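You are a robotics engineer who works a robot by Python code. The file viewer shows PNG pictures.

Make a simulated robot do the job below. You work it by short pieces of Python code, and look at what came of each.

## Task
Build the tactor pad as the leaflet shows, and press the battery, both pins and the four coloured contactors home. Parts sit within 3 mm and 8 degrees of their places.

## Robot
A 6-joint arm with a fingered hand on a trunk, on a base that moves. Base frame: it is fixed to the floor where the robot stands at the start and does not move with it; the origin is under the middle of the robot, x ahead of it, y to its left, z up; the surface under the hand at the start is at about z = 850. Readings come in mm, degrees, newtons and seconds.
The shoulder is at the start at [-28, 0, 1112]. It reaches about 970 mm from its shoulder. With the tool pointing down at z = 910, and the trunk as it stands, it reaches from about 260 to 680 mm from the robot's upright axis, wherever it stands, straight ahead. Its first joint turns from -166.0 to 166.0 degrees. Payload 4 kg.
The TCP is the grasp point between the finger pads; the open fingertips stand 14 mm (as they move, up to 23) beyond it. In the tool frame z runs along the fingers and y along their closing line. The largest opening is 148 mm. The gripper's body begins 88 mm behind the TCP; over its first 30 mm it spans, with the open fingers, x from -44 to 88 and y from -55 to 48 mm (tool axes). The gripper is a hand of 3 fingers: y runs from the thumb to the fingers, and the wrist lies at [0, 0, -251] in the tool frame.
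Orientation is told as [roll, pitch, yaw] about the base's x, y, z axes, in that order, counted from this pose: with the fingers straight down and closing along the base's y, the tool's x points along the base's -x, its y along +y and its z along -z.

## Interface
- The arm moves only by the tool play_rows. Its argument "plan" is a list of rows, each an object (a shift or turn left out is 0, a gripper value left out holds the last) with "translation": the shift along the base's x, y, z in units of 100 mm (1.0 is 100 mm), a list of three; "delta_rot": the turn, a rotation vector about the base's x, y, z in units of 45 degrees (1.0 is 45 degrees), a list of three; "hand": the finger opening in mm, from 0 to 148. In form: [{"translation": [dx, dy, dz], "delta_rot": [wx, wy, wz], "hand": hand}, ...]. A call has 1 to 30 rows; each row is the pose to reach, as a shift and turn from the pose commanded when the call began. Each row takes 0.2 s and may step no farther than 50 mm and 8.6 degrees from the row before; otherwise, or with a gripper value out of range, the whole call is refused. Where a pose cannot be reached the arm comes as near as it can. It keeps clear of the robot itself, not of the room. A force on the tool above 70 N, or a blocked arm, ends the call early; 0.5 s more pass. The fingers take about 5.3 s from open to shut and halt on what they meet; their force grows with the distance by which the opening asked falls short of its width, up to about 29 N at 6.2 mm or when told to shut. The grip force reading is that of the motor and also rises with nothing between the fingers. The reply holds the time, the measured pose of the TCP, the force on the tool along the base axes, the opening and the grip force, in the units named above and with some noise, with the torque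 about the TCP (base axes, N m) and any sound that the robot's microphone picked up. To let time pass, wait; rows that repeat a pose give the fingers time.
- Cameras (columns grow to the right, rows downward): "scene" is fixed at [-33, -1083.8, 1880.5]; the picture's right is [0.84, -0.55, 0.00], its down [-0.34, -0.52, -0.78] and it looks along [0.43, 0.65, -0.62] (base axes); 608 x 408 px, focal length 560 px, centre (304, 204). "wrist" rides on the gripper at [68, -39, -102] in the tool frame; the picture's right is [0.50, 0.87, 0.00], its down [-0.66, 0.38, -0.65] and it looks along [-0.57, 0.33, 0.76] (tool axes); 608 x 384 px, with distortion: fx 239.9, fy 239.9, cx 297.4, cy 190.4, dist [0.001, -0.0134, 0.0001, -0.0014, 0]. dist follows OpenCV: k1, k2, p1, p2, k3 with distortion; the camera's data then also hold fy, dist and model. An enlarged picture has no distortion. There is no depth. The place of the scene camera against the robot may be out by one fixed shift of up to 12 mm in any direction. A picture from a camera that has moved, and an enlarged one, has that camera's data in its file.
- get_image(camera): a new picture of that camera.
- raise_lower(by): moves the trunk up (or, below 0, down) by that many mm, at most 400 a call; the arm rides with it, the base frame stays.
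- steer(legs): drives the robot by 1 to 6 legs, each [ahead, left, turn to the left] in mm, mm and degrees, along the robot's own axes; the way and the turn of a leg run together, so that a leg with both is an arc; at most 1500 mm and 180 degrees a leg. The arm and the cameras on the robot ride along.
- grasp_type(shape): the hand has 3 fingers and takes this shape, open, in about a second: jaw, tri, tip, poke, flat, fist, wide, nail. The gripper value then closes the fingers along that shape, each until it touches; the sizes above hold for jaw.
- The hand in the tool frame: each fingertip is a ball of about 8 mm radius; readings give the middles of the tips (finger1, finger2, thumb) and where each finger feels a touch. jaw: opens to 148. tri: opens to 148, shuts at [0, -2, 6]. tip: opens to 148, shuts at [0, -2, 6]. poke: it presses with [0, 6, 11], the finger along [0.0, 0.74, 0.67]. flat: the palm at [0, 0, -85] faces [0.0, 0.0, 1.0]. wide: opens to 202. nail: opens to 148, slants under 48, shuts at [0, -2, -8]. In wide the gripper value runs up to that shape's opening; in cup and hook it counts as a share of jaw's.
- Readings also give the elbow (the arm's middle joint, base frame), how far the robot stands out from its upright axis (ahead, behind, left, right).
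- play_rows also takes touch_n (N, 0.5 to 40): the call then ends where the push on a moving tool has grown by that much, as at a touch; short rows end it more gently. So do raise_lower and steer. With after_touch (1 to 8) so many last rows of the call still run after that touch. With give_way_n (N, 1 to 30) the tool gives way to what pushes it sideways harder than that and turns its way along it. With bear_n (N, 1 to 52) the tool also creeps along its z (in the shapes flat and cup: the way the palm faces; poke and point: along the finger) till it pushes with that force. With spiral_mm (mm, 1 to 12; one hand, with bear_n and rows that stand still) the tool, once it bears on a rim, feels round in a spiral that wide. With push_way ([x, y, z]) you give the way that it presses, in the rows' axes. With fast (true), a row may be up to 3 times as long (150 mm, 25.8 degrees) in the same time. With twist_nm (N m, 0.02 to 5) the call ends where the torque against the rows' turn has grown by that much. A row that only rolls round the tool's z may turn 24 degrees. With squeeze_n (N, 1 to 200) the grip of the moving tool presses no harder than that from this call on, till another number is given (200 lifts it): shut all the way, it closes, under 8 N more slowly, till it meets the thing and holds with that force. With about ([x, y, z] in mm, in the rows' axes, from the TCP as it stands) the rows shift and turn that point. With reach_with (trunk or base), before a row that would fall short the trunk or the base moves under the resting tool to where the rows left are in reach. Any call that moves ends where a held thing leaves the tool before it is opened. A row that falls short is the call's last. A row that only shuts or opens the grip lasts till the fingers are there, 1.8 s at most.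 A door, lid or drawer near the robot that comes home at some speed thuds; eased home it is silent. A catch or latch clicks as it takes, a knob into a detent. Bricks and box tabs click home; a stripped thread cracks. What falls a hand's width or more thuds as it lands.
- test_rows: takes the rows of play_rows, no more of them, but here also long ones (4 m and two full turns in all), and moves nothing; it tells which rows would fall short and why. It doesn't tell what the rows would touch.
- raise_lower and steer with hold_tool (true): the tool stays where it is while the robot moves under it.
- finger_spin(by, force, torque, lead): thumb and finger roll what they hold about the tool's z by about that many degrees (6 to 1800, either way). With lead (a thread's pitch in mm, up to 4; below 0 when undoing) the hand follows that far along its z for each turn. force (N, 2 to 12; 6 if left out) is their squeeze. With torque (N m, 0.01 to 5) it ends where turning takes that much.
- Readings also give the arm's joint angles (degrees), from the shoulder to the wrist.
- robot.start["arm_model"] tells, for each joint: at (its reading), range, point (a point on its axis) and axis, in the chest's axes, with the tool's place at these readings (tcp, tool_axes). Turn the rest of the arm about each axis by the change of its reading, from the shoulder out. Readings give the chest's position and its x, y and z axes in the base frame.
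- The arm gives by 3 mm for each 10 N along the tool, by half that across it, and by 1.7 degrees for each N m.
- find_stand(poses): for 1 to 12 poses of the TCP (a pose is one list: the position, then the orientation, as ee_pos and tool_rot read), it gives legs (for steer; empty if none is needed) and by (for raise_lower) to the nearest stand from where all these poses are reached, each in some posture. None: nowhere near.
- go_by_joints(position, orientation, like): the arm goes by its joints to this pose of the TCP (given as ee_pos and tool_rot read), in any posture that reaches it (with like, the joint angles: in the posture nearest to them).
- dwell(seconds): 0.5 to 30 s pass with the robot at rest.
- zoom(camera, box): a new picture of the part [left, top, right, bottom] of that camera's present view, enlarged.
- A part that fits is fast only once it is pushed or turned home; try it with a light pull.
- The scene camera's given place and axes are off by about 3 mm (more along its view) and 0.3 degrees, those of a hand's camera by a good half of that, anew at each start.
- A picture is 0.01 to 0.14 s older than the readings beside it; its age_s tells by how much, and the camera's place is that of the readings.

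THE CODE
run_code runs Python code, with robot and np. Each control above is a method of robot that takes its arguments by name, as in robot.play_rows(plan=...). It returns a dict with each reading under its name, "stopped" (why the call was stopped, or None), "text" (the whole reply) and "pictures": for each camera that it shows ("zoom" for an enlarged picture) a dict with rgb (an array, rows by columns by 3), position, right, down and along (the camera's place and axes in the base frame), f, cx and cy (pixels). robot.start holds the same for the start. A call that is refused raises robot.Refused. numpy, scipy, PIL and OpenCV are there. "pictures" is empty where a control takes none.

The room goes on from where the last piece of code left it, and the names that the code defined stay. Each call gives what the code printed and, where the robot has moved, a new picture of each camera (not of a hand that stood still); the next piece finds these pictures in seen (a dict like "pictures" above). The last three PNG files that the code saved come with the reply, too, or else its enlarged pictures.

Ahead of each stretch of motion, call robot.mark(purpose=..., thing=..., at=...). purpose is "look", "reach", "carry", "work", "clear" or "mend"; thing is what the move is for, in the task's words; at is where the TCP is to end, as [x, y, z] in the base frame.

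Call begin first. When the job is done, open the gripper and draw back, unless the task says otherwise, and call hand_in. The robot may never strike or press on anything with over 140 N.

Request:
begin()

```text
The code runs in /workdir/runs/start0.
time: 0.0
ee_pos: [338.5, 71.3, 1126.7]
tool_rot: [0.0, 0.0, 0.0]
force: [0.3, 0.3, -1.5]
ft_torque: [0.01, -0.01, 0.03]
grip_width: 148.1
finger_force: 0.1
shape: jaw
fingertips: [[71.0, 41.2, 6.1], [-70.9, 41.7, 6.6], [-0.2, -82.4, 6.9]]
joint angles: [-12.5, -7.4, 0.0, 113.9, -2.0, 65.4, -76.8]
elbow: [14.5, -1.1, 1484.9]
trunk travel left (down, up): [-263.0, 54.0]
robot x, y, heading: [-2.4, 0.4, -0.0]
stands out: [421.0, 286.0, 358.0, 260.0]
chest position: [-57.6, -0.3, 1116.7]
chest axes: [[0.9896, 0.0, -0.1439], [0.0, 1.0, 0.0], [0.1439, 0.0, 0.9896]]
at 0 s; pictures: scene, wrist
```

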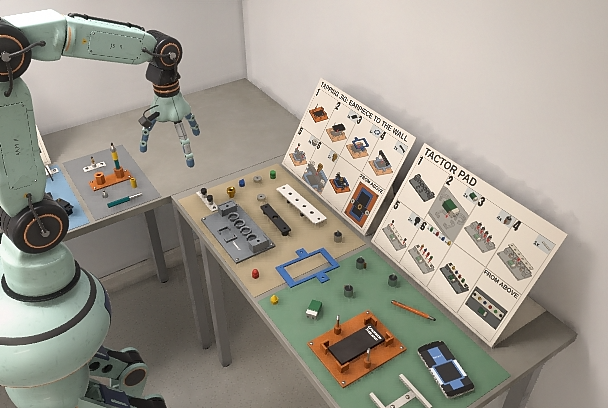

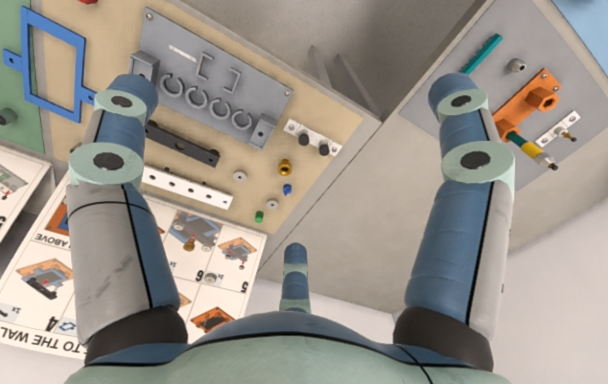

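```python
from PIL import Image
import cv2, json
def save(p,name,scale=1):
    im=Image.fromarray(np.asarray(p['rgb']).astype(np.uint8))
    if scale!=1: im=im.resize((int(im.width*scale),int(im.height*scale)),Image.LANCZOS)
    im.save(name)
r=robot.zoom(camera='scene',box=[370,135,580,350])
p=r['pictures']['zoom']; print(p['rgb'].shape,{k:v for k,v in p.items() if k!='rgb'}); print(r['text'])
save(p,'z1.png',1.5)
r=robot.zoom(camera='scene',box=[170,155,370,315])
save(r['pictures']['zoom'],'z2.png',1.5)
r=robot.zoom(camera='scene',box=[250,240,510,408])
save(r['pictures']['zoom'],'z3.png',1.5)
print({k:v for k,v in robot.start.items() if k!='pictures'})
```

```text
(408, 608, 3) {'position': array([  -33. , -1083.8,  1880.5]), 'right': array([ 0.8358, -0.549 ,  0.    ]), 'down': array([-0.3423, -0.5211, -0.7818]), 'along': array([ 0.4292,  0.6535, -0.6235]), 'f': 1063.6, 'cx': 31.1, 'cy': 130.9, 'age_s': 0.093}
1.90 times; it has an f, cx and cy of its own
{'stopped': None, 'text': 'time: 0.0\nee_pos: [338.5, 71.3, 1126.7]\ntool_rot: [0.0, 0.0, 0.0]\nforce: [0.3, 0.3, -1.5]\nft_torque: [0.01, -0.01, 0.03]\ngrip_width: 148.1\nfinger_force: 0.1\nshape: jaw\nfingertips: [[71.0, 41.2, 6.1], [-70.9, 41.7, 6.6], [-0.2, -82.4, 6.9]]\njoint angles: [-12.5, -7.4, 0.0, 113.9, -2.0, 65.4, -76.8]\nelbow: [14.5, -1.1, 1484.9]\ntrunk travel left (down, up): [-263.0, 54.0]\nrobot x, y, heading: [-2.4, 0.4, -0.0]\nstands out: [421.0, 286.0, 358.0, 260.0]\nchest position: [-57.6, -0.3, 1116.7]\nchest axes: [[0.9896, 0.0, -0.1439], [0.0, 1.0, 0.0], [0.1439, 0.0, 0.9896]]', 'time': 0.0, 'ee_pos': [338.5, 71.3, 1126.7], 'tool_rot': [0.0, 0.0, 0.0], 'force': [0.3, 0.3, -1.5], 'ft_torque': [0.01, -0.01, 0.03], 'grip_width': 148.1, 'finger_force': 0.1, 'shape': 'jaw', 'fingertips': [[71.0,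 41.2, 6.1], [-70.9, 41.7, 6.6], [-0.2, -82.4, 6.9]], 'joint angles': [-12.5, -7.4, 0.0, 113.9, -2.0, 65.4, -76.8], 'elbow': [14.5, -1.1, 1484.9], 'trunk travel left (down, up)': [-263.0, 54.0], 'robot x, y, heading': [-2.4, 0.4, -0.0], 'stands out': [421.0, 286.0, 358.0, 260.0], 'chest position': [-57.6, -0.3, 1116.7], 'chest axes': [[0.9896, 0.0, -0.1439], [0.0, 1.0, 0.0], [0.1439, 0.0, 0.9896]], 'arm_model': {'at': [-12.47, -7.37, 0.0, 113.88, -1.96, 65.41, -76.84], 'range': [[-164.0, 164.0], [-84.0, 118.0], [0.0, 0.0], [2.0, 147.0], [-164.0, 164.0], [-115.0, 115.0], [-172.0, 172.0]], 'point': [[30.0, 0.0, -167.5], [30.0, 0.0, 0.0], [15.9, -3.1, 111.4], [19.9, -2.2, 376.2], [134.0, 23.0, 381.2], [354.0, 71.6, 314.4], [364.1, 71.6, 245.1]], 'axis': [[0.0, 0.0, -1.0], [-0.2159, 0.9764, 0.0], [0.0, 0.0, 0.0], [-0.2159, 0.9764, 0.0], [0.9361, 0.207, -0.2842], [-0.2253, 0.9737, -0.0329], [0.1441, -0.0001, -0.9896]], 'slides': [False, False, False, False, False, False, False], 'tcp': [390.1, 71.6, 66.3], 'tool_axes': [[-0.9896, 0.0001, -0.1441], [0.0001, 1.0, 0.0], [0.1441, -0.0001, -0.9896]]}}
at 0 s; pictures: z1.png, z2.png, z3.png
```

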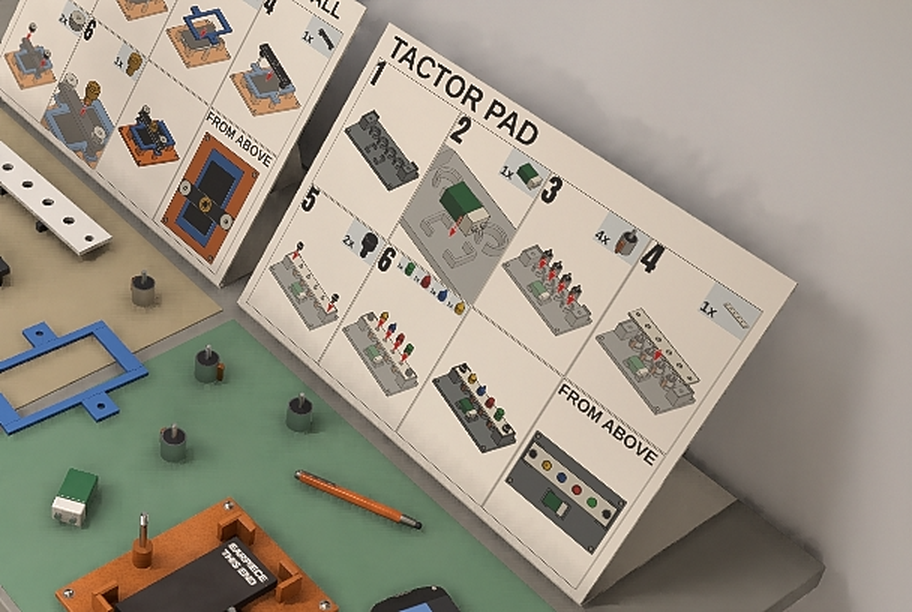

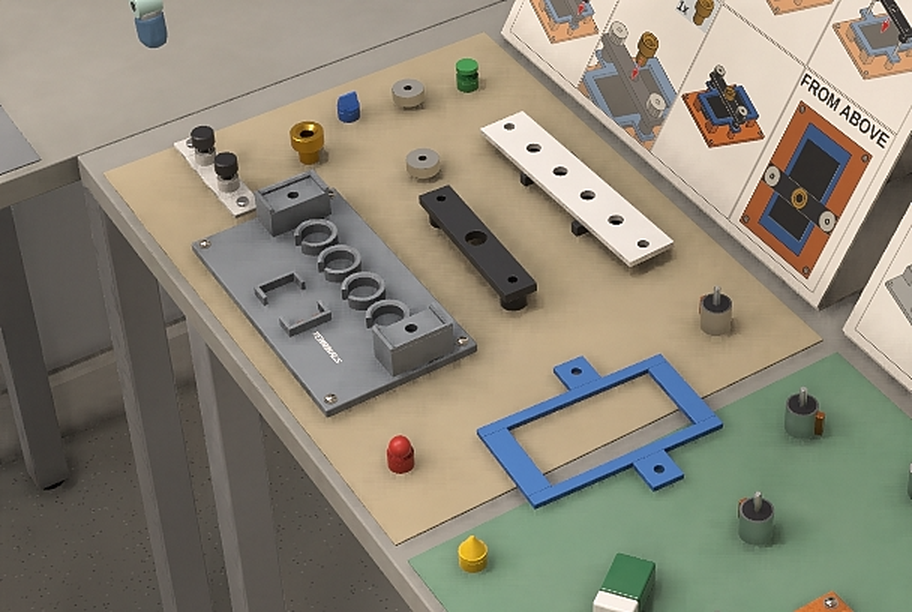

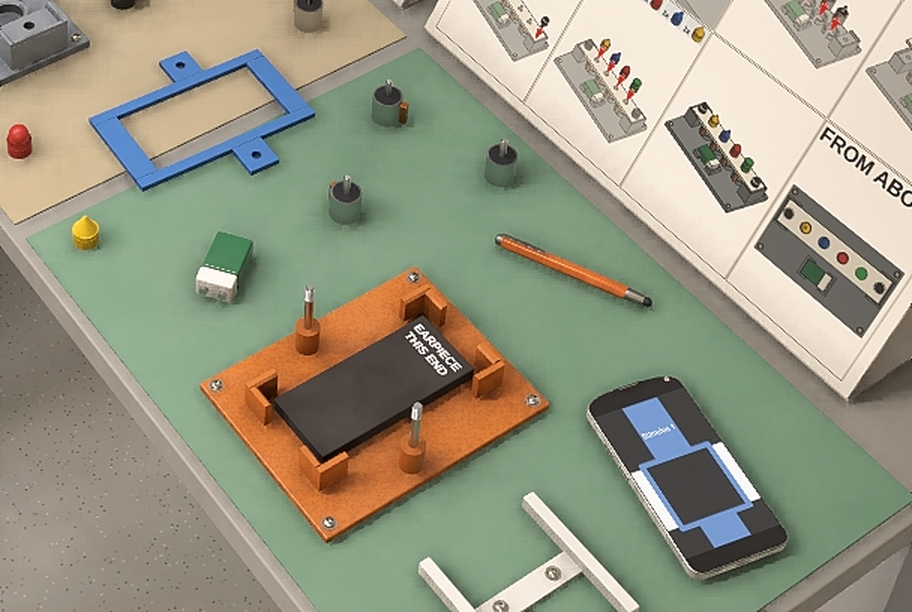

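```python
def zoom(box,name=None,cam='scene',scale=1.5):
    r=robot.zoom(camera=cam,box=[float(b) for b in box]); p=r['pictures']['zoom']
    if name: save(p,name,scale)
    return p
def zc(cx,cy,name=None,mag=6,cam='scene',scale=1.75):
    w=608/mag; h=(408 if cam=='scene' else 384)/mag
    return zoom([cx-w/2,cy-h/2,cx+w/2,cy+h/2],name,cam,scale)
L1=zc(440,200,'z1.png'); L2=zc(502,245,'z2.png'); L3=zc(415,243,'z3.png')
```

```text
at 0 s; pictures: z1.png, z2.png, z3.png
```

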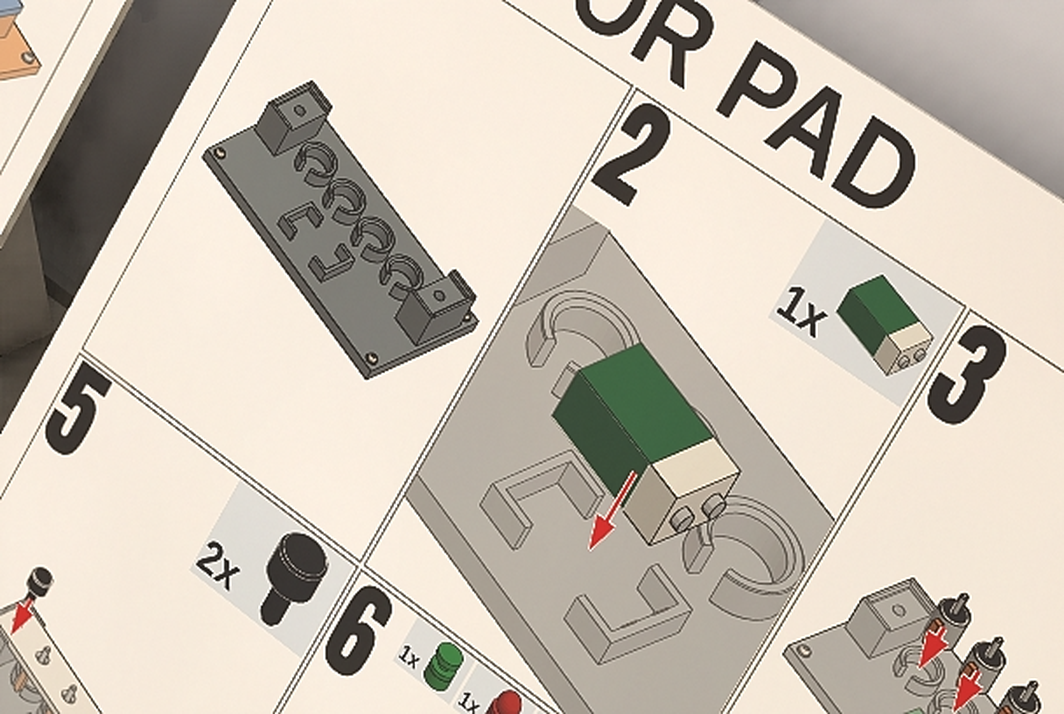

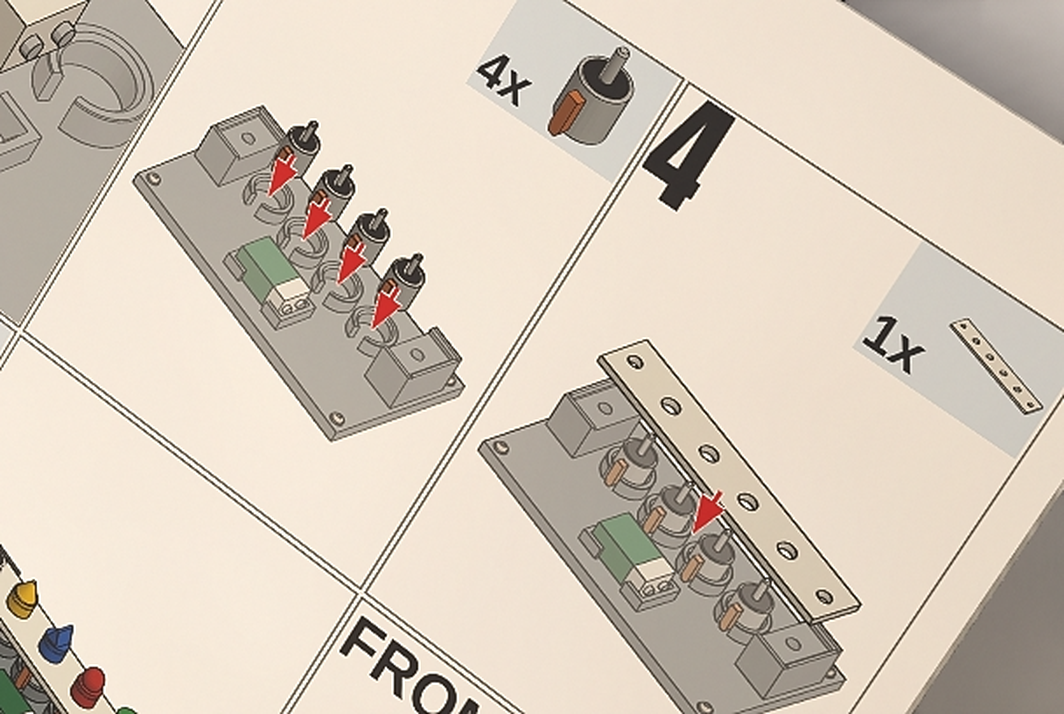

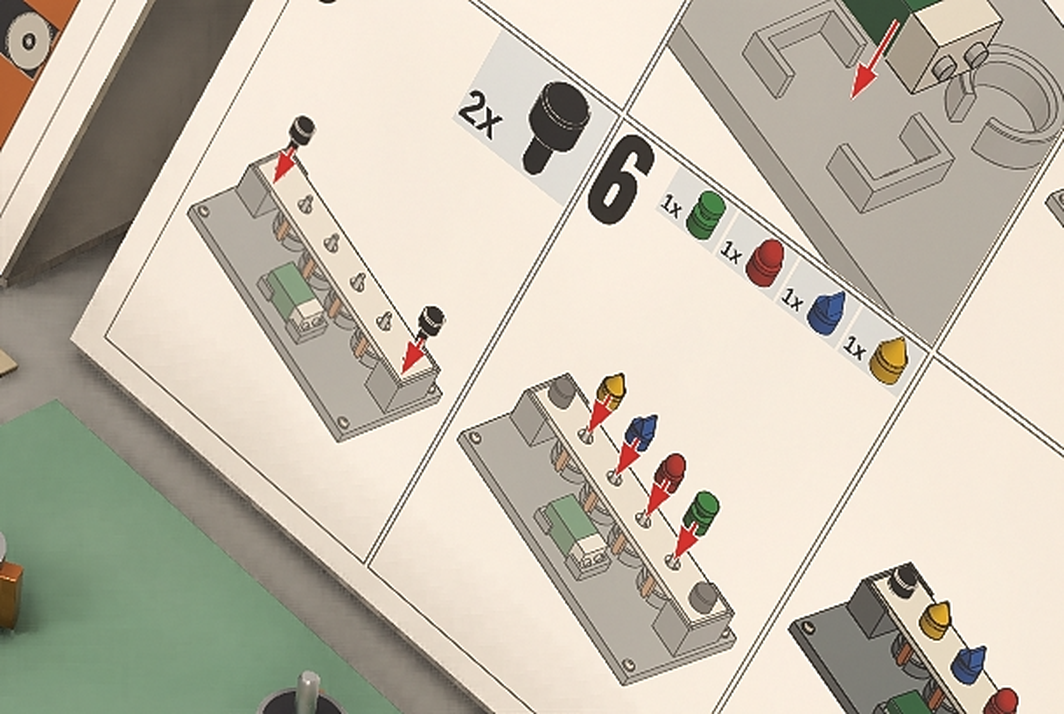

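```python
L4=zc(478,296,'z1.png'); B1=zc(238,232,'z2.png'); B2=zc(238,195,'z3.png')
```

```text
at 0 s; pictures: z1.png, z2.png, z3.png
```

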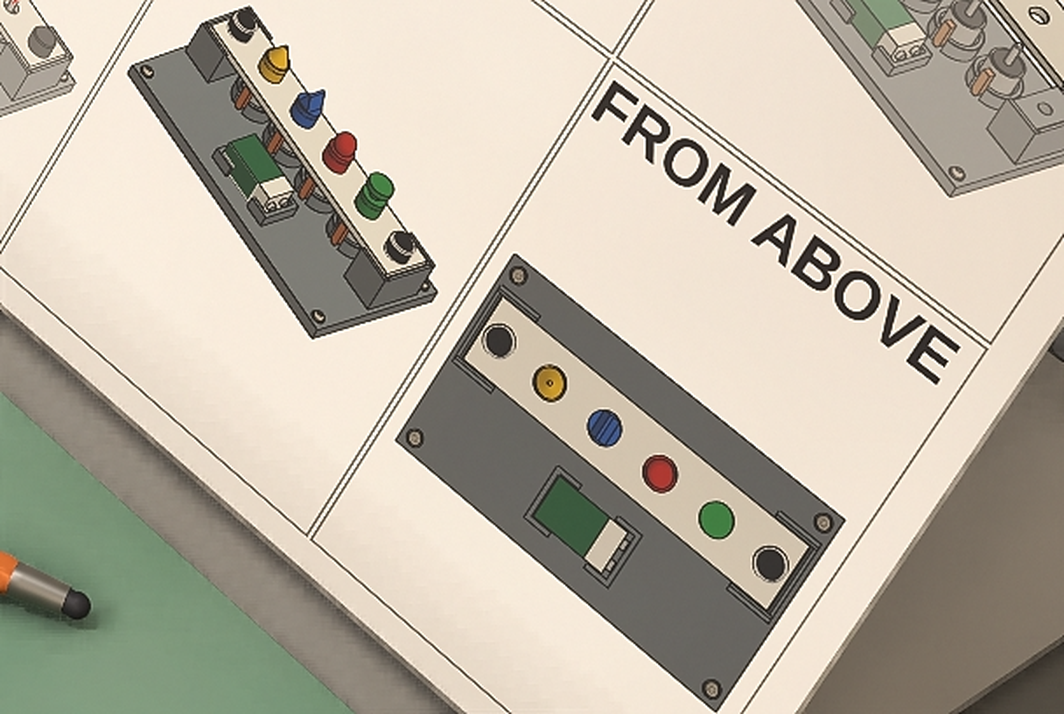

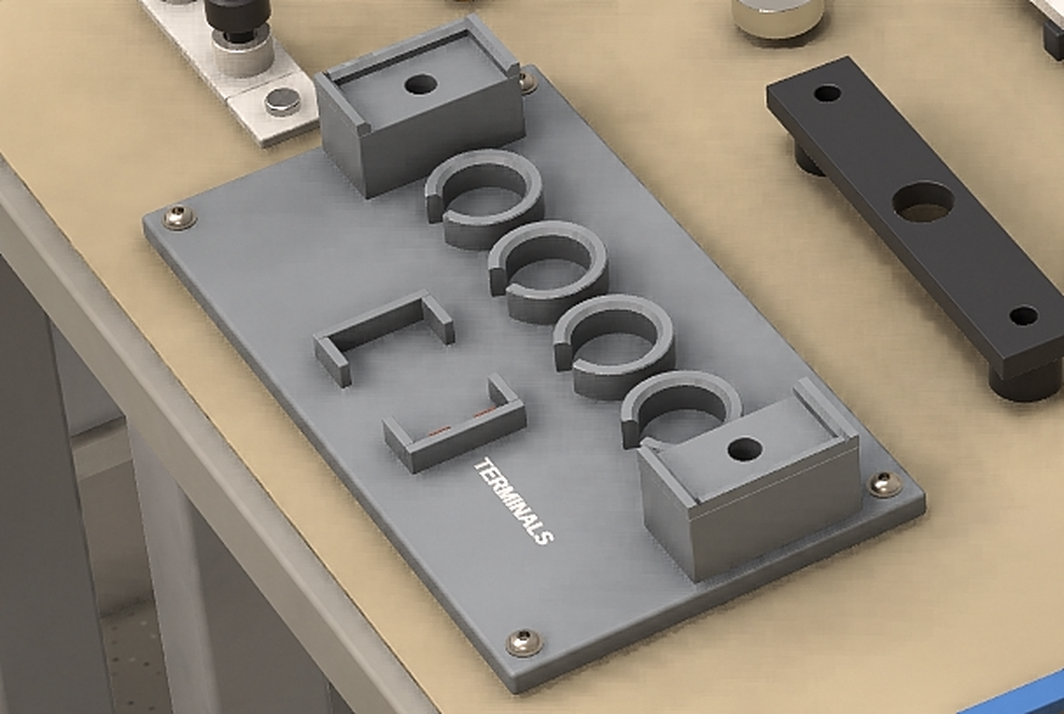

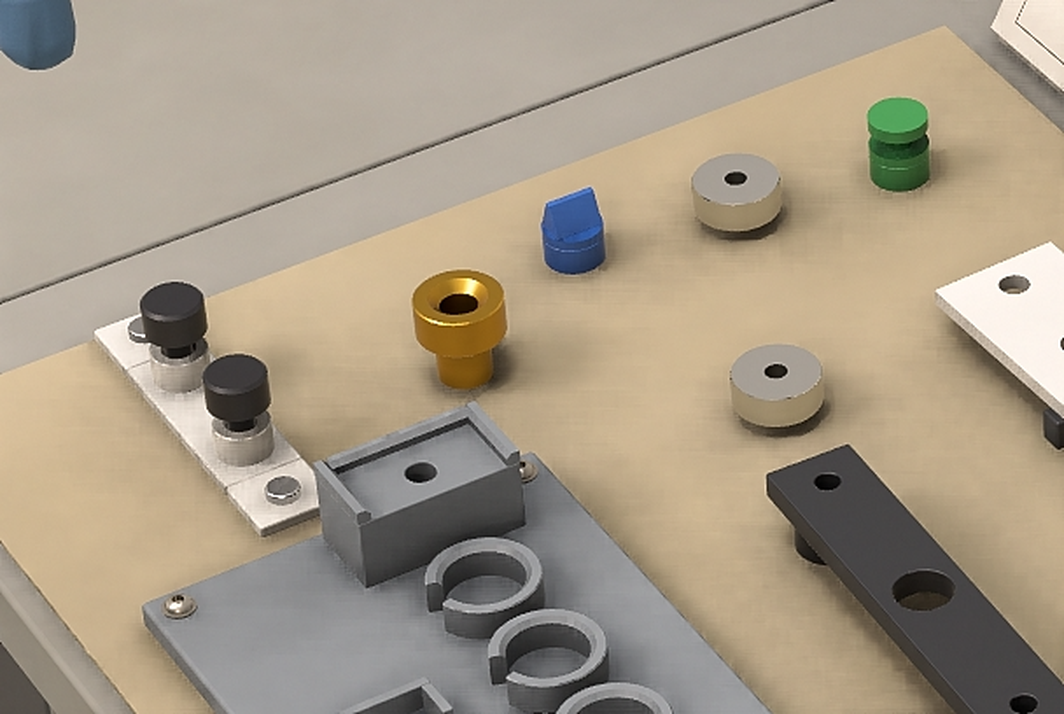

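```python
B3=zc(305,212,'z1.png'); B4=zc(365,275,'z2.png'); B5=zc(290,295,'z3.png')
```

```text
at 0 s; pictures: z1.png, z2.png, z3.png
```

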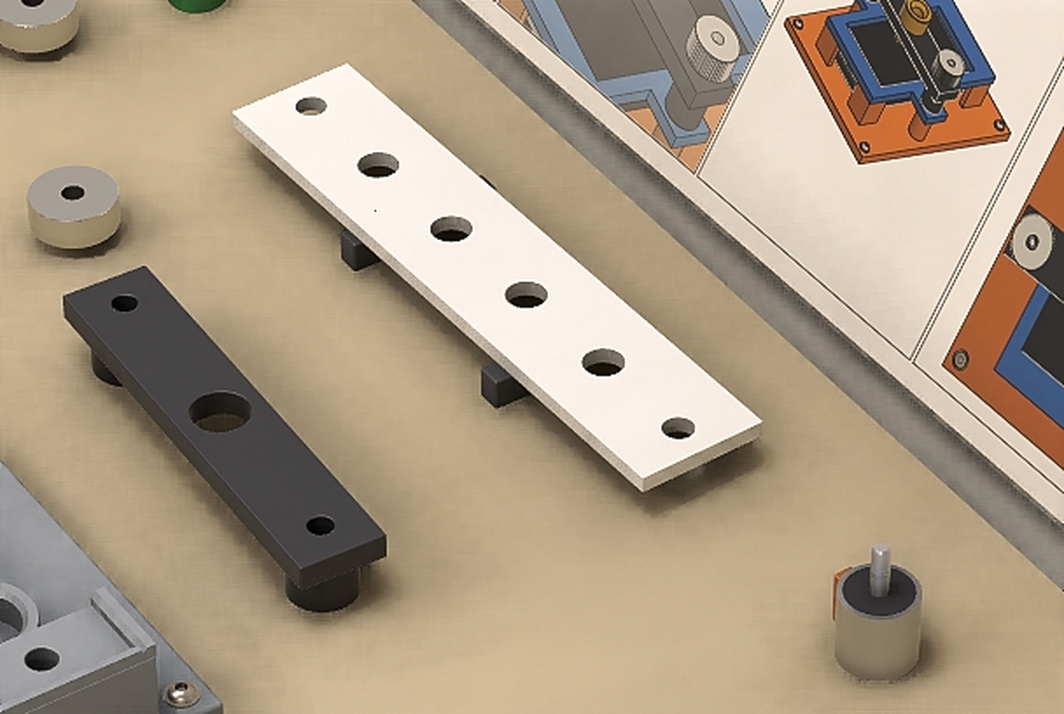

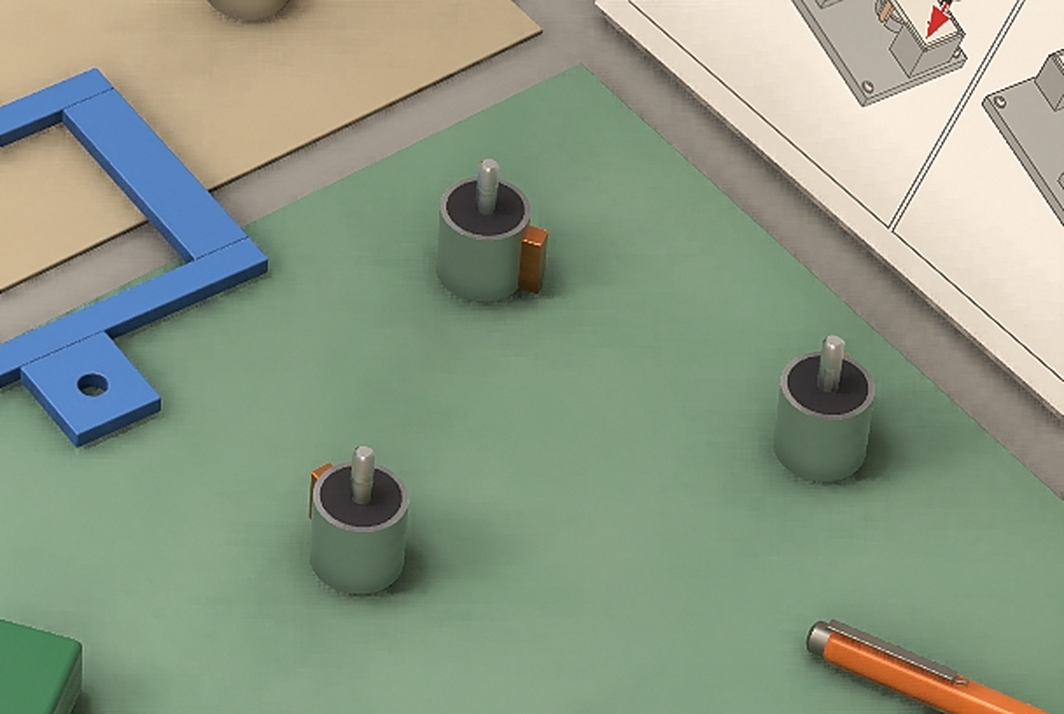

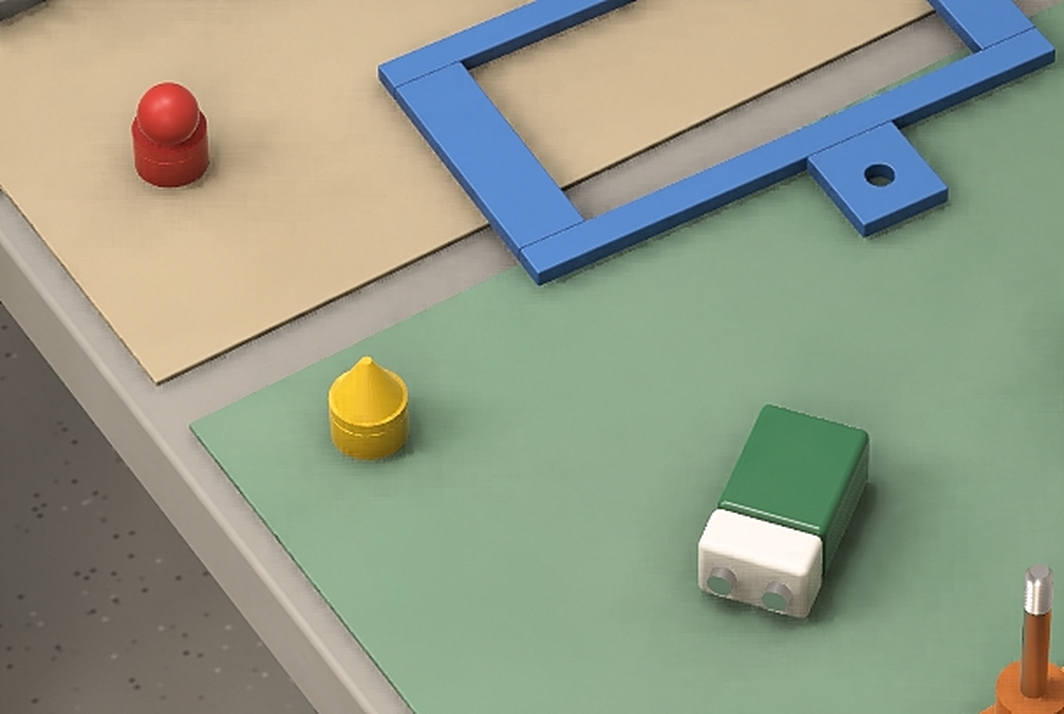

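```python
def ray(p,u,v):
    d=np.array(p['right'])*(u-p['cx'])/p['f']+np.array(p['down'])*(v-p['cy'])/p.get('fy',p['f'])+np.array(p['along'])
    return np.array(p['position'],float),d/np.linalg.norm(d)
def hit(p,u,v,z,s=1.0):
    if s!=1: u=(u+.5)/s-.5; v=(v+.5)/s-.5
    o,d=ray(p,u,v); return o+d*(z-o[2])/d[2]
def proj(p,X):
    X=np.asarray(X,float)-np.array(p['position'])
    x=X@np.array(p['right']);y=X@np.array(p['down']);z=X@np.array(p['along'])
    return np.stack([p['cx']+p['f']*x/z,p['cy']+p.get('fy',p['f'])*y/z],-1)
def tri(obs,s=1.75):
    A=np.zeros((3,3));b=np.zeros(3);R=[]
    for p,u,v in obs:
        o,d=ray(p,(u+.5)/s-.5,(v+.5)/s-.5);M=np.eye(3)-np.outer(d,d);A+=M;b+=M@o;R.append((o,M))
    X=np.linalg.solve(A,b)
    return X,[round(float(np.linalg.norm(M@(X-o))),2) for o,M in R]
np.set_printoptions(precision=2,suppress=True)
w=robot.start['pictures']['wrist']; print({k:v for k,v in w.items() if k!='rgb'})
W1=zc(210,80,'z1.png',3,'wrist'); W2=zc(270,170,'z2.png',3.5,'wrist'); W3=zc(110,70,'z3.png',2.8,'wrist')
print({k:v for k,v in W1.items() if k!='rgb'},W1['rgb'].shape)
print({k:v for k,v in B1.items() if k!='rgb'})
```

```text
{'position': array([ 270.7,   30.7, 1228.5]), 'right': array([-0.5 ,  0.87, -0.  ]), 'down': array([0.66, 0.38, 0.65]), 'along': array([ 0.57,  0.33, -0.76]), 'f': 239.9, 'cx': 297.4, 'cy': 190.4, 'fy': 239.9, 'dist': array([ 0.  , -0.01,  0.  , -0.  ,  0.  ]), 'model': 'radial', 'age_s': 0.019}
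{'position': array([ 270.7,   30.7, 1228.5]), 'right': array([-0.5 ,  0.87, -0.  ]), 'down': array([0.66, 0.38, 0.65]), 'along': array([ 0.57,  0.33, -0.76]), 'f': 704.6, 'cx': 564.1, 'cy': 520.1, 'age_s': 0.019} (384, 608, 3)
{'position': array([  -33. , -1083.8,  1880.5]), 'right': array([ 0.84, -0.55,  0.  ]), 'down': array([-0.34, -0.52, -0.78]), 'along': array([ 0.43,  0.65, -0.62]), 'f': 3360.7, 'cx': 699.7, 'cy': 36.1, 'age_s': 0.093}
at 0 s; pictures: z1.png, z2.png, z3.png
```

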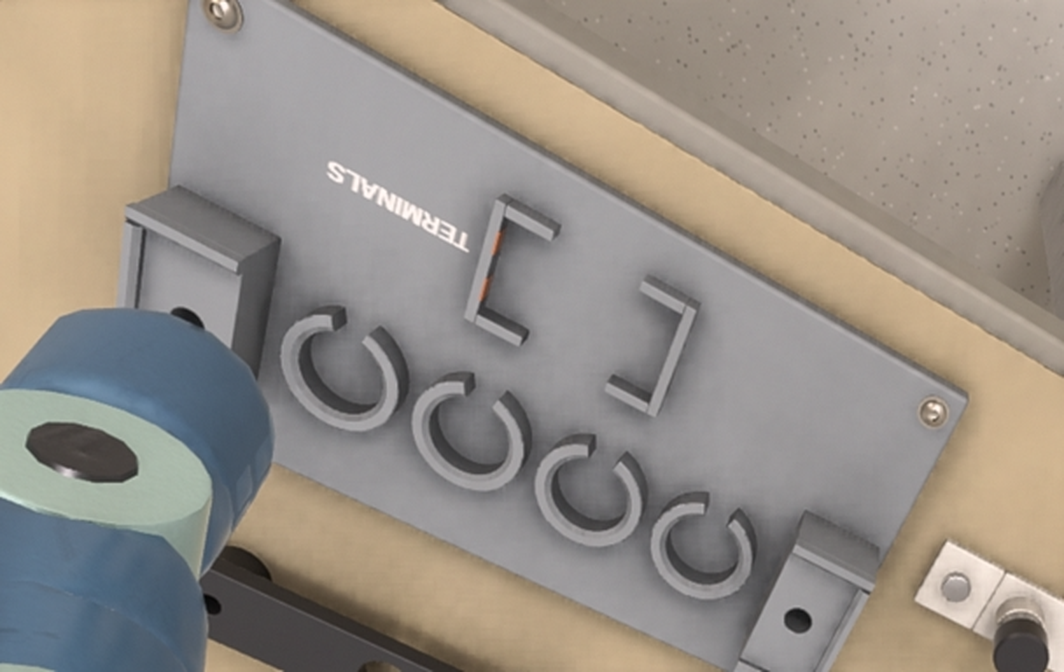

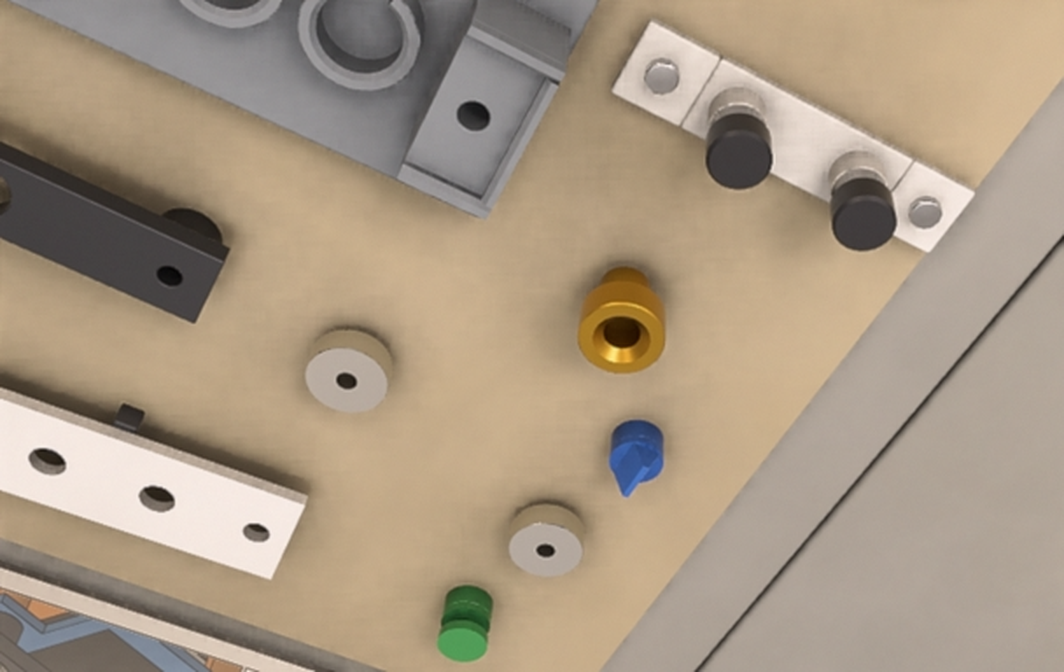

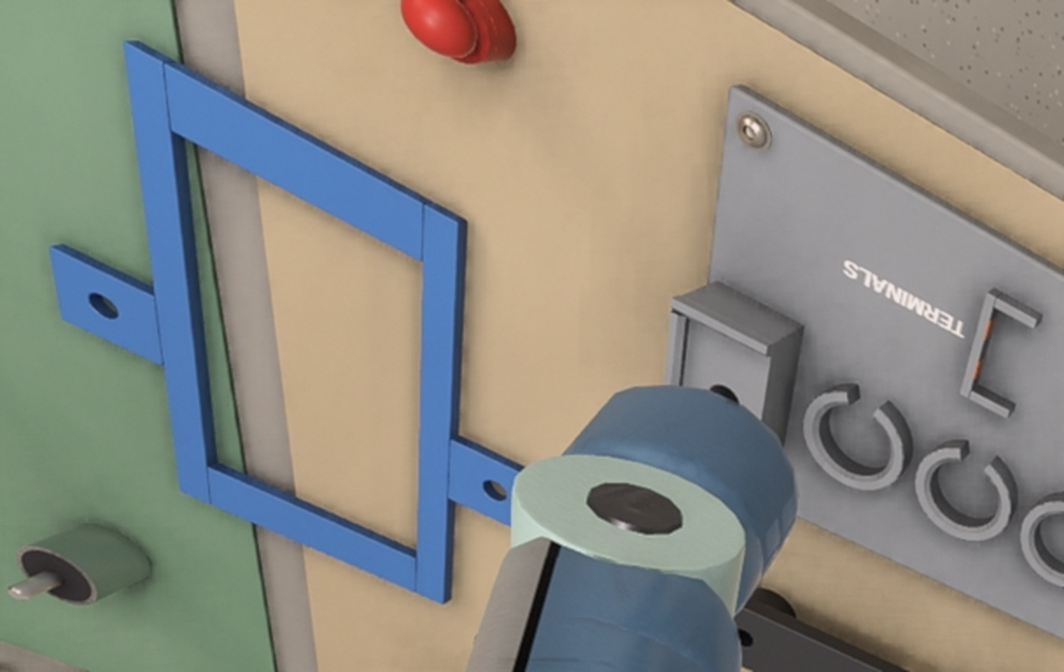

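```python
pts={
'screwNL':[(B1,178,212),(W1,934,413)],
'screwNR':[(B1,524,638),(W1,219,10)],
'holeL':[(B1,421,84),(W1,797,620)],
'holeL2':[(B2,421,472),(W2,473,115)],
'cornerNL':[(B1,143,218),(W1,968,396)],
'cornerNR':[(B1,514,680),(W3,733,87)],
'pinA':[(B2,237,374),(W2,738,162)],
'pinB':[(B2,172,301),(W2,863,223)],
'boltA':[(B2,283,488),(W2,661,77)],
'nut1':[(B2,775,371),(W2,346,380)],
'nut2':[(B2,735,178),(W2,545,550)],
'green':[(B2,897,117),(W2,462,642)],
'plateh0':[(B2,1014,284),(W2,256,532)],
'plateh1':[(B3,378,164),(W2,157,498)],
'plateh2':[(B3,451,229),(W2,47,461)],
'blackh':[(B2,827,482),(W2,169,275)],
'blueh':[(B5,879,175),(W3,103,305)],
'bluec':[(B5,541,273),(W3,125,42)],
'bluec2':[(B5,379,66),(W3,461,220)],
'sol':[(B4,488,163),(W3,14,591)],
'ring1':[(B1,484,189),(W1,701,550)],
'ring2':[(B1,548,260),(W1,588,495)],
'ring3':[(B1,614,334),(W1,468,436)],
'ring4':[(B1,682,410),(W1,340,373)],
}
for k,o in pts.items(): print(k,*tri(o))
for n,P,u,v in [('matA',B5,158,381),('matB',B5,190,425),('red',B5,172,166),('yel',B5,370,436),('s1',B3,878,652),('s2',B4,483,272),('s3',B4,358,560),('s4',B4,821,450),('blue',B2,575,254),('green',B2,900,170)]:
    print(n,hit(P,u,v,850,1.75))
```

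```text
screwNL [390.38  78.62 866.49] [4.72, 4.72]
screwNR [ 392.79 -114.78  864.28] [3.94, 3.94]
holeL [461.18  70.22 883.72] [4.71, 4.71]
holeL2 [461.15  70.33 883.68] [4.81, 4.81]
cornerNL [382.46  85.1  863.49] [4.99, 4.99]
cornerNR [ 385.74 -122.36  860.06] [3.79, 3.79]
pinA [438.23 136.53 884.27] [4.86, 4.86]
pinB [436.89 175.31 885.4 ] [5.08, 5.08]
boltA [437.54 112.12 860.82] [4.88, 4.88]
nut1 [574.72  76.36 865.15] [4.7, 4.7]
nut2 [612.26 164.59 863.27] [4.79, 4.79]
green [663.84 157.07 869.4 ] [4.75, 4.75]
plateh0 [652.77  73.94 864.75] [4.59, 4.59]
plateh1 [653.82  39.72 865.19] [4.59, 4.59]
plateh2 [655.08   3.42 865.46] [4.32, 4.32]
blackh [557.12  16.67 873.44] [4.5, 4.5]
blueh [ 544.19 -287.71  857.57] [3.55, 3.55]
bluec [ 459.61 -269.58  857.46] [3.69, 3.69]
bluec2 [ 462.38 -190.16  857.22] [4.37, 4.37]
sol [ 648.   -305.06  889.08] [3.9, 3.9]
ring1 [461.3   36.26 870.56] [4.65, 4.65]
ring2 [461.66   0.65 870.88] [4.6, 4.6]
ring3 [462.01 -34.96 870.9 ] [4.55, 4.55]
ring4 [462.33 -70.56 871.  ] [4.54, 4.54]
matA [ 374.77 -242.16  850.  ]
matB [ 374.32 -257.98  850.  ]
red [ 411.46 -183.76  850.  ]
yel [ 407.32 -283.65  850.  ]
s1 [ 667.08 -186.54  850.  ]
s2 [ 654.94 -301.47  850.  ]
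s3 [ 572.32 -360.48  850.  ]
s4 [ 685.62 -393.03  850.  ]
blue [568.13 178.79 850.  ]
green [669.39 162.58 850.  ]
at 0 s; pictures: none, as the robot has not moved
```

```python
H1=zc(168,140,'z1.png',6); H2=zc(168,100,'z2.png',2.6); H3=zoom([0,200,300,408],'z3.png')
for t in robot.start['fingertips']:
    X=np.array(robot.start['ee_pos'])+np.array(t)*[-1,1,-1]
    print(X,(proj(H1,X)+.5)*1.75-.5)
poses=[[685,-393,870,0,0,0],[665,160,870,0,0,0],[407,-284,870,0,0,0],[420,-17,870,0,0,0],[437,175,880,0,0,0],[685,-393,960,0,0,0],[665,160,960,0,0,0],[420,-17,1000,0,0,0]]
r=robot.find_stand(poses=poses); print(r['text'])
for ps in poses:
    d=(np.array(ps[:3])-robot.start['ee_pos'])/100
    print(ps,robot.test_rows(plan=[{'translation':d.tolist()}])['text'])
```

```text
[ 267.5  112.5 1120.6] [236.57 467.45]
[ 409.4  113.  1120.1] [791.12 294.33]
[ 338.7  -11.1 1119.8] [733.57 625.7 ]
legs: [[225.0, -150.0, 0.0]]
by: -100.0
[685, -393, 870, 0, 0, 0] would fall short: row 1 (row 1: the arm is stretched; short by 111.0 mm and 0.0 degrees; no clear posture reaches the last pose from here; it does with the base 200.0 mm ahead and 0.0 to the left; with reach_with the robot looks for a place from which the rows are in reach)
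fingertips at the last pose, as now bent (base frame): [[614.0, -352.0, 863.0], [756.0, -352.0, 863.0], [685.0, -475.0, 863.0]]
[665, 160, 870, 0, 0, 0] every row is in reach
fingertips at the last pose, as now bent (base frame): [[594.0, 201.0, 863.0], [736.0, 201.0, 863.0], [665.0, 78.0, 863.0]]
[407, -284, 870, 0, 0, 0] every row is in reach
fingertips at the last pose, as now bent (base frame): [[336.0, -243.0, 863.0], [478.0, -243.0, 863.0], [407.0, -366.0, 863.0]]
[420, -17, 870, 0, 0, 0] every row is in reach
fingertips at the last pose, as now bent (base frame): [[349.0, 24.0, 863.0], [491.0, 24.0, 863.0], [420.0, -99.0, 863.0]]
[437, 175, 880, 0, 0, 0] every row is in reach
fingertips at the last pose, as now bent (base frame): [[366.0, 216.0, 873.0], [508.0, 216.0, 873.0], [437.0, 93.0, 873.0]]
[685, -393, 960, 0, 0, 0] would fall short: row 1 (row 1: the arm is stretched; short by 118.0 mm and 0.0 degrees; no clear posture reaches the last pose from here; it does with the base 200.0 mm ahead and 0.0 to the left; with reach_with the robot looks for a place from which the rows are in reach)
fingertips at the last pose, as now bent (base frame): [[614.0, -352.0, 953.0], [756.0, -352.0, 953.0], [685.0, -475.0, 953.0]]
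[665, 160, 960, 0, 0, 0] every row is in reach
fingertips at the last pose, as now bent (base frame): [[594.0, 201.0, 953.0], [736.0, 201.0, 953.0], [665.0, 78.0, 953.0]]
[420, -17, 1000, 0, 0, 0] every row is in reach
fingertips at the last pose, as now bent (base frame): [[349.0, 24.0, 993.0], [491.0, 24.0, 993.0], [420.0, -99.0, 993.0]]
at 0 s; pictures: scene, wrist, z1.png, z2.png, z3.png
```

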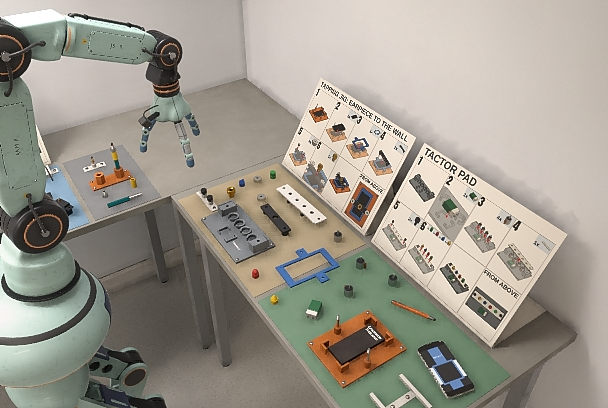

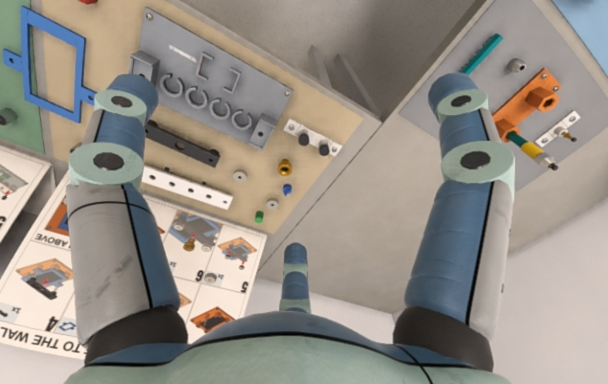

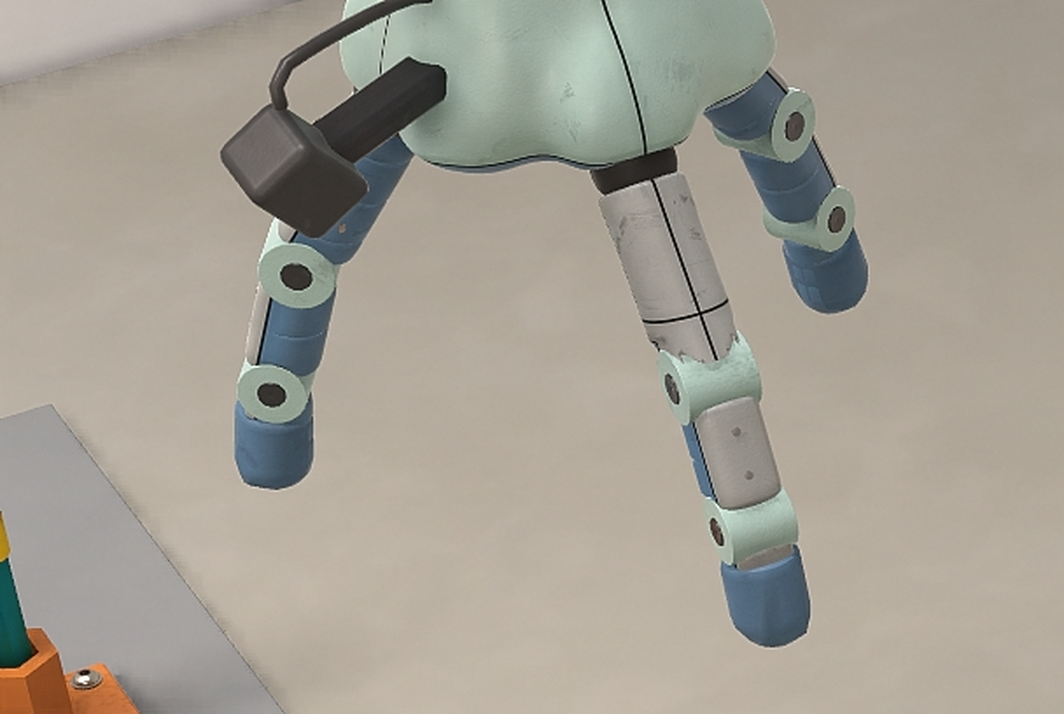

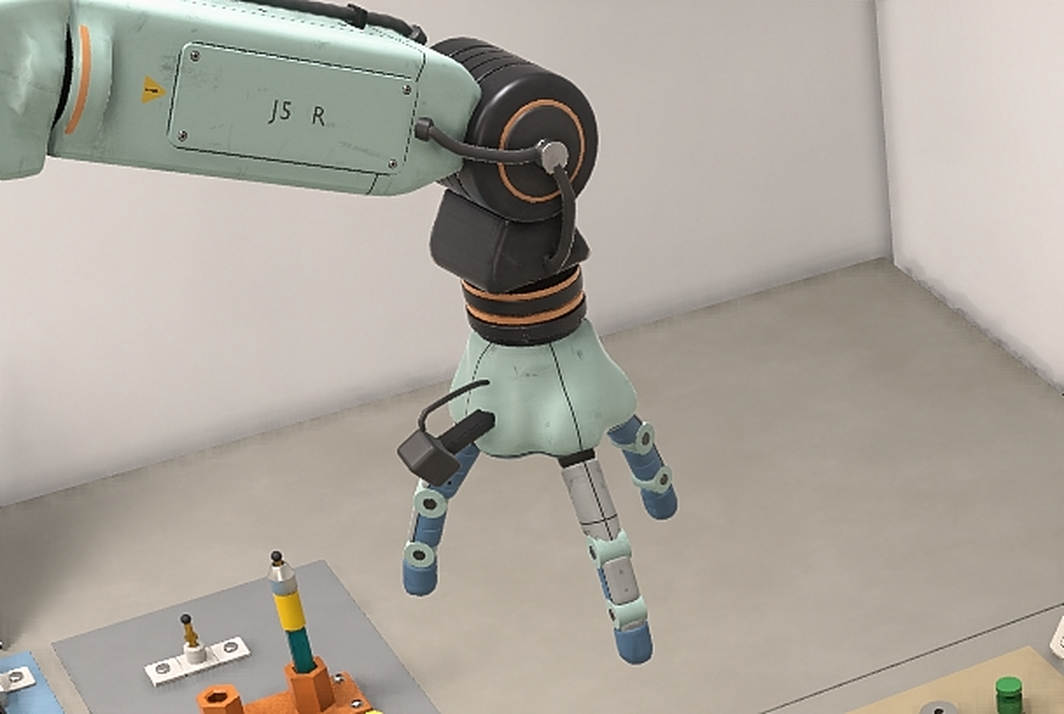

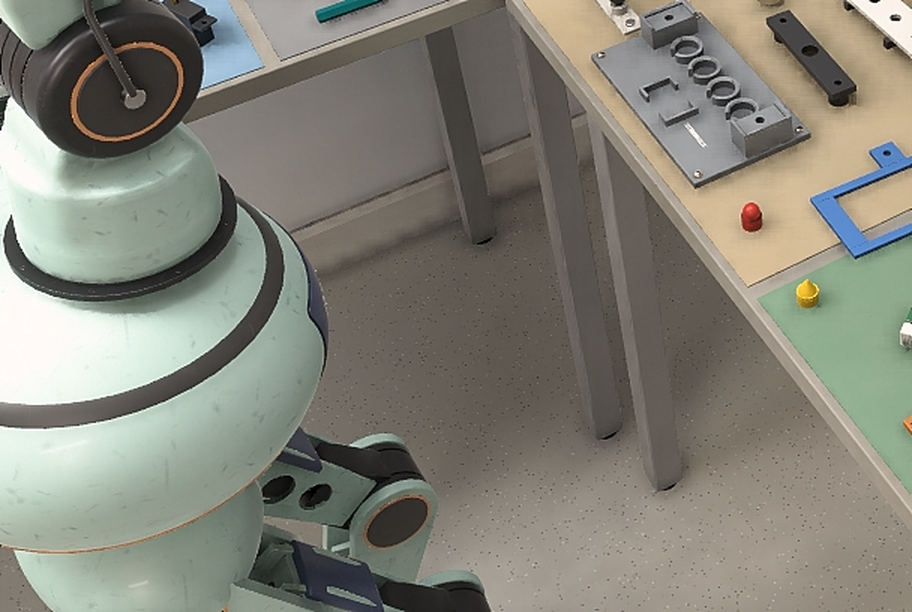

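```python
from scipy.spatial.transform import Rotation as Rot
from scipy.optimize import least_squares
from PIL import ImageDraw
CAL={'scene':np.zeros(6),'wrist':np.zeros(6)}
def camname(p): return 'scene' if p['position'][2]>1800 else 'wrist'
def corr(p,cal=None):
    c=(cal or CAL)[camname(p)]
    R=np.stack([p['right'],p['down'],p['along']],1).astype(float)
    U,_,Vt=np.linalg.svd(R);R=U@Vt
    R2=R@Rot.from_rotvec(np.radians(c[3:])).as_matrix()
    q=dict(p);q['position']=np.array(p['position'])+R@c[:3];q['right'],q['down'],q['along']=R2.T
    return q
def T(obs,s=1.75): return tri([(corr(p),u,v) for p,u,v in obs],s)
def Hh(p,u,v,z,s=1.75): return hit(corr(p),u,v,z,s)
tipobs=[(H1,274,460),(H1,829,285),(H1,771,616)]
tipX=[np.array(robot.start['ee_pos'])+np.array(t)*[-1,1,-1] for t in robot.start['fingertips']]
def res(x):
    cal={'scene':x[:6],'wrist':x[6:]};out=[]
    for k,o in pts.items():
        oo=[(corr(p,cal),u,v) for p,u,v in o];X,_=tri(oo)
        for p,u,v in oo: out+=list(((proj(p,X)+.5)*1.75-.5-[u,v])/1.5)
    for (p,u,v),X in zip(tipobs,tipX): out+=list(((proj(corr(p,cal),X)+.5)*1.75-.5-[u,v])/[2,5])
    out+=list(x/np.array([7,7,7,.3,.3,.3,1.2,1.2,1.5,.15,.15,.15]))
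    return np.array(out)
s=least_squares(res,np.zeros(12));print(s.x,np.sqrt(np.mean(s.fun**2)))
CAL={'scene':s.x[:6],'wrist':s.x[6:]}
for k,o in pts.items(): print(k,*T(o))
for n,P,u,v in [('matA',B5,158,381),('edge',B5,100,400),('red',B5,172,166),('yel',B5,370,436),('s1',B3,878,652),('s2',B4,483,272),('s3',B4,358,560),('s4',B4,821,450),('blue',B2,575,254),('green',B2,900,170),('leaf',B4,597,8),('leaf',B4,1063,497),('leafA',B3,1063,530),('bat',B5,785,545)]:
    print(n,Hh(P,u,v,850))
S0=robot.start['pictures']['scene']
for uv in [(108,315),(100,285),(143,368)]:
    o,d=ray(corr(S0),*uv); t=-(o[:2]@d[:2])/(d[:2]@d[:2]); print('torso',o+t*d,np.linalg.norm((o+t*d)[:2]))
for uv in [(423,143),(371,241),(567,234),(492,346)]:
    print(uv,[hit(corr(S0),*uv,z) for z in (850,1000,1050)])
```

```text
[-0.43 -2.97  4.02 -0.22 -0.37  0.    1.47  0.47 -1.96 -0.12  0.01  0.06] 0.3668822910119986
screwNL [384.83  80.42 867.17] [0.04, 0.04]
screwNR [ 387.37 -112.73  865.65] [0.25, 0.25]
holeL [454.34  70.99 886.62] [0.03, 0.03]
holeL2 [454.31  71.1  886.57] [0.07, 0.07]
cornerNL [377.02  87.07 863.82] [0.22, 0.22]
cornerNR [ 380.39 -120.29  861.36] [0.38, 0.38]
pinA [431.63 137.1  886.76] [0.09, 0.09]
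pinB [430.19 175.61 887.94] [0.01, 0.01]
boltA [431.18 113.14 862.9 ] [0.08, 0.08]
nut1 [565.51  76.12 870.1 ] [0.0, 0.0]
nut2 [600.86 161.91 870.22] [0.02, 0.02]
green [651.26 154.18 876.67] [0.17, 0.17]
plateh0 [641.92  73.3  870.49] [0.05, 0.05]
plateh1 [643.42  39.75 870.45] [0.11, 0.11]
plateh2 [645.1    4.07 870.3 ] [0.1, 0.1]
blackh [548.8   17.45 877.51] [0.04, 0.04]
blueh [ 537.82 -284.46  859.86] [0.22, 0.22]
bluec [ 453.98 -266.69  859.32] [0.1, 0.1]
bluec2 [ 456.52 -187.63  859.21] [0.33, 0.33]
sol [ 640.53 -301.4   891.66] [0.29, 0.29]
ring1 [454.68  37.41 873.18] [0.04, 0.04]
ring2 [455.17   2.06 873.38] [0.02, 0.02]
ring3 [455.64 -33.3  873.28] [0.08, 0.08]
ring4 [456.08 -68.68 873.28] [0.18, 0.18]
matA [ 366.14 -239.3   850.  ]
edge [ 352.1  -237.04  850.  ]
red [ 402.32 -181.12  850.  ]
yel [ 398.74 -280.61  850.  ]
s1 [ 656.2  -183.81  850.  ]
s2 [ 644.79 -298.14  850.  ]
s3 [ 563.13 -356.95  850.  ]
s4 [ 675.74 -389.19  850.  ]
blue [556.   179.58 850.  ]
green [656.54 163.31 850.  ]
leaf [ 727.57 -238.37  850.  ]
leaf [ 713.62 -431.94  850.  ]
leafA [ 725.12 -171.85  850.  ]
bat [ 460.54 -359.51  850.  ]
torso [ 58.05  -4.79 751.37] 58.24643048634454
torso [ 62.81  -5.46 861.71] 63.04367200463959
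torso [100.75 -12.4  497.27] 101.51221086571532
(423, 143) [array([1181.24,   53.31,  850.  ]), array([1004.81, -111.6 , 1000.  ]), array([ 946.  , -166.57, 1050.  ])]
(371, 241) [array([ 728.94, -235.91,  850.  ]), array([ 618.36, -358.71, 1000.  ]), array([ 581.5 , -399.64, 1050.  ])]
(567, 234) [array([1195.89, -508.33,  850.  ]), array([1017.32, -591.47, 1000.  ]), array([ 957.8 , -619.18, 1050.  ])]
(492, 346) [array([ 739.31, -655.34,  850.  ]), array([ 627.22, -717.08, 1000.  ]), array([ 589.85, -737.66, 1050.  ])]
at 0 s; pictures: none, as the robot has not moved
```

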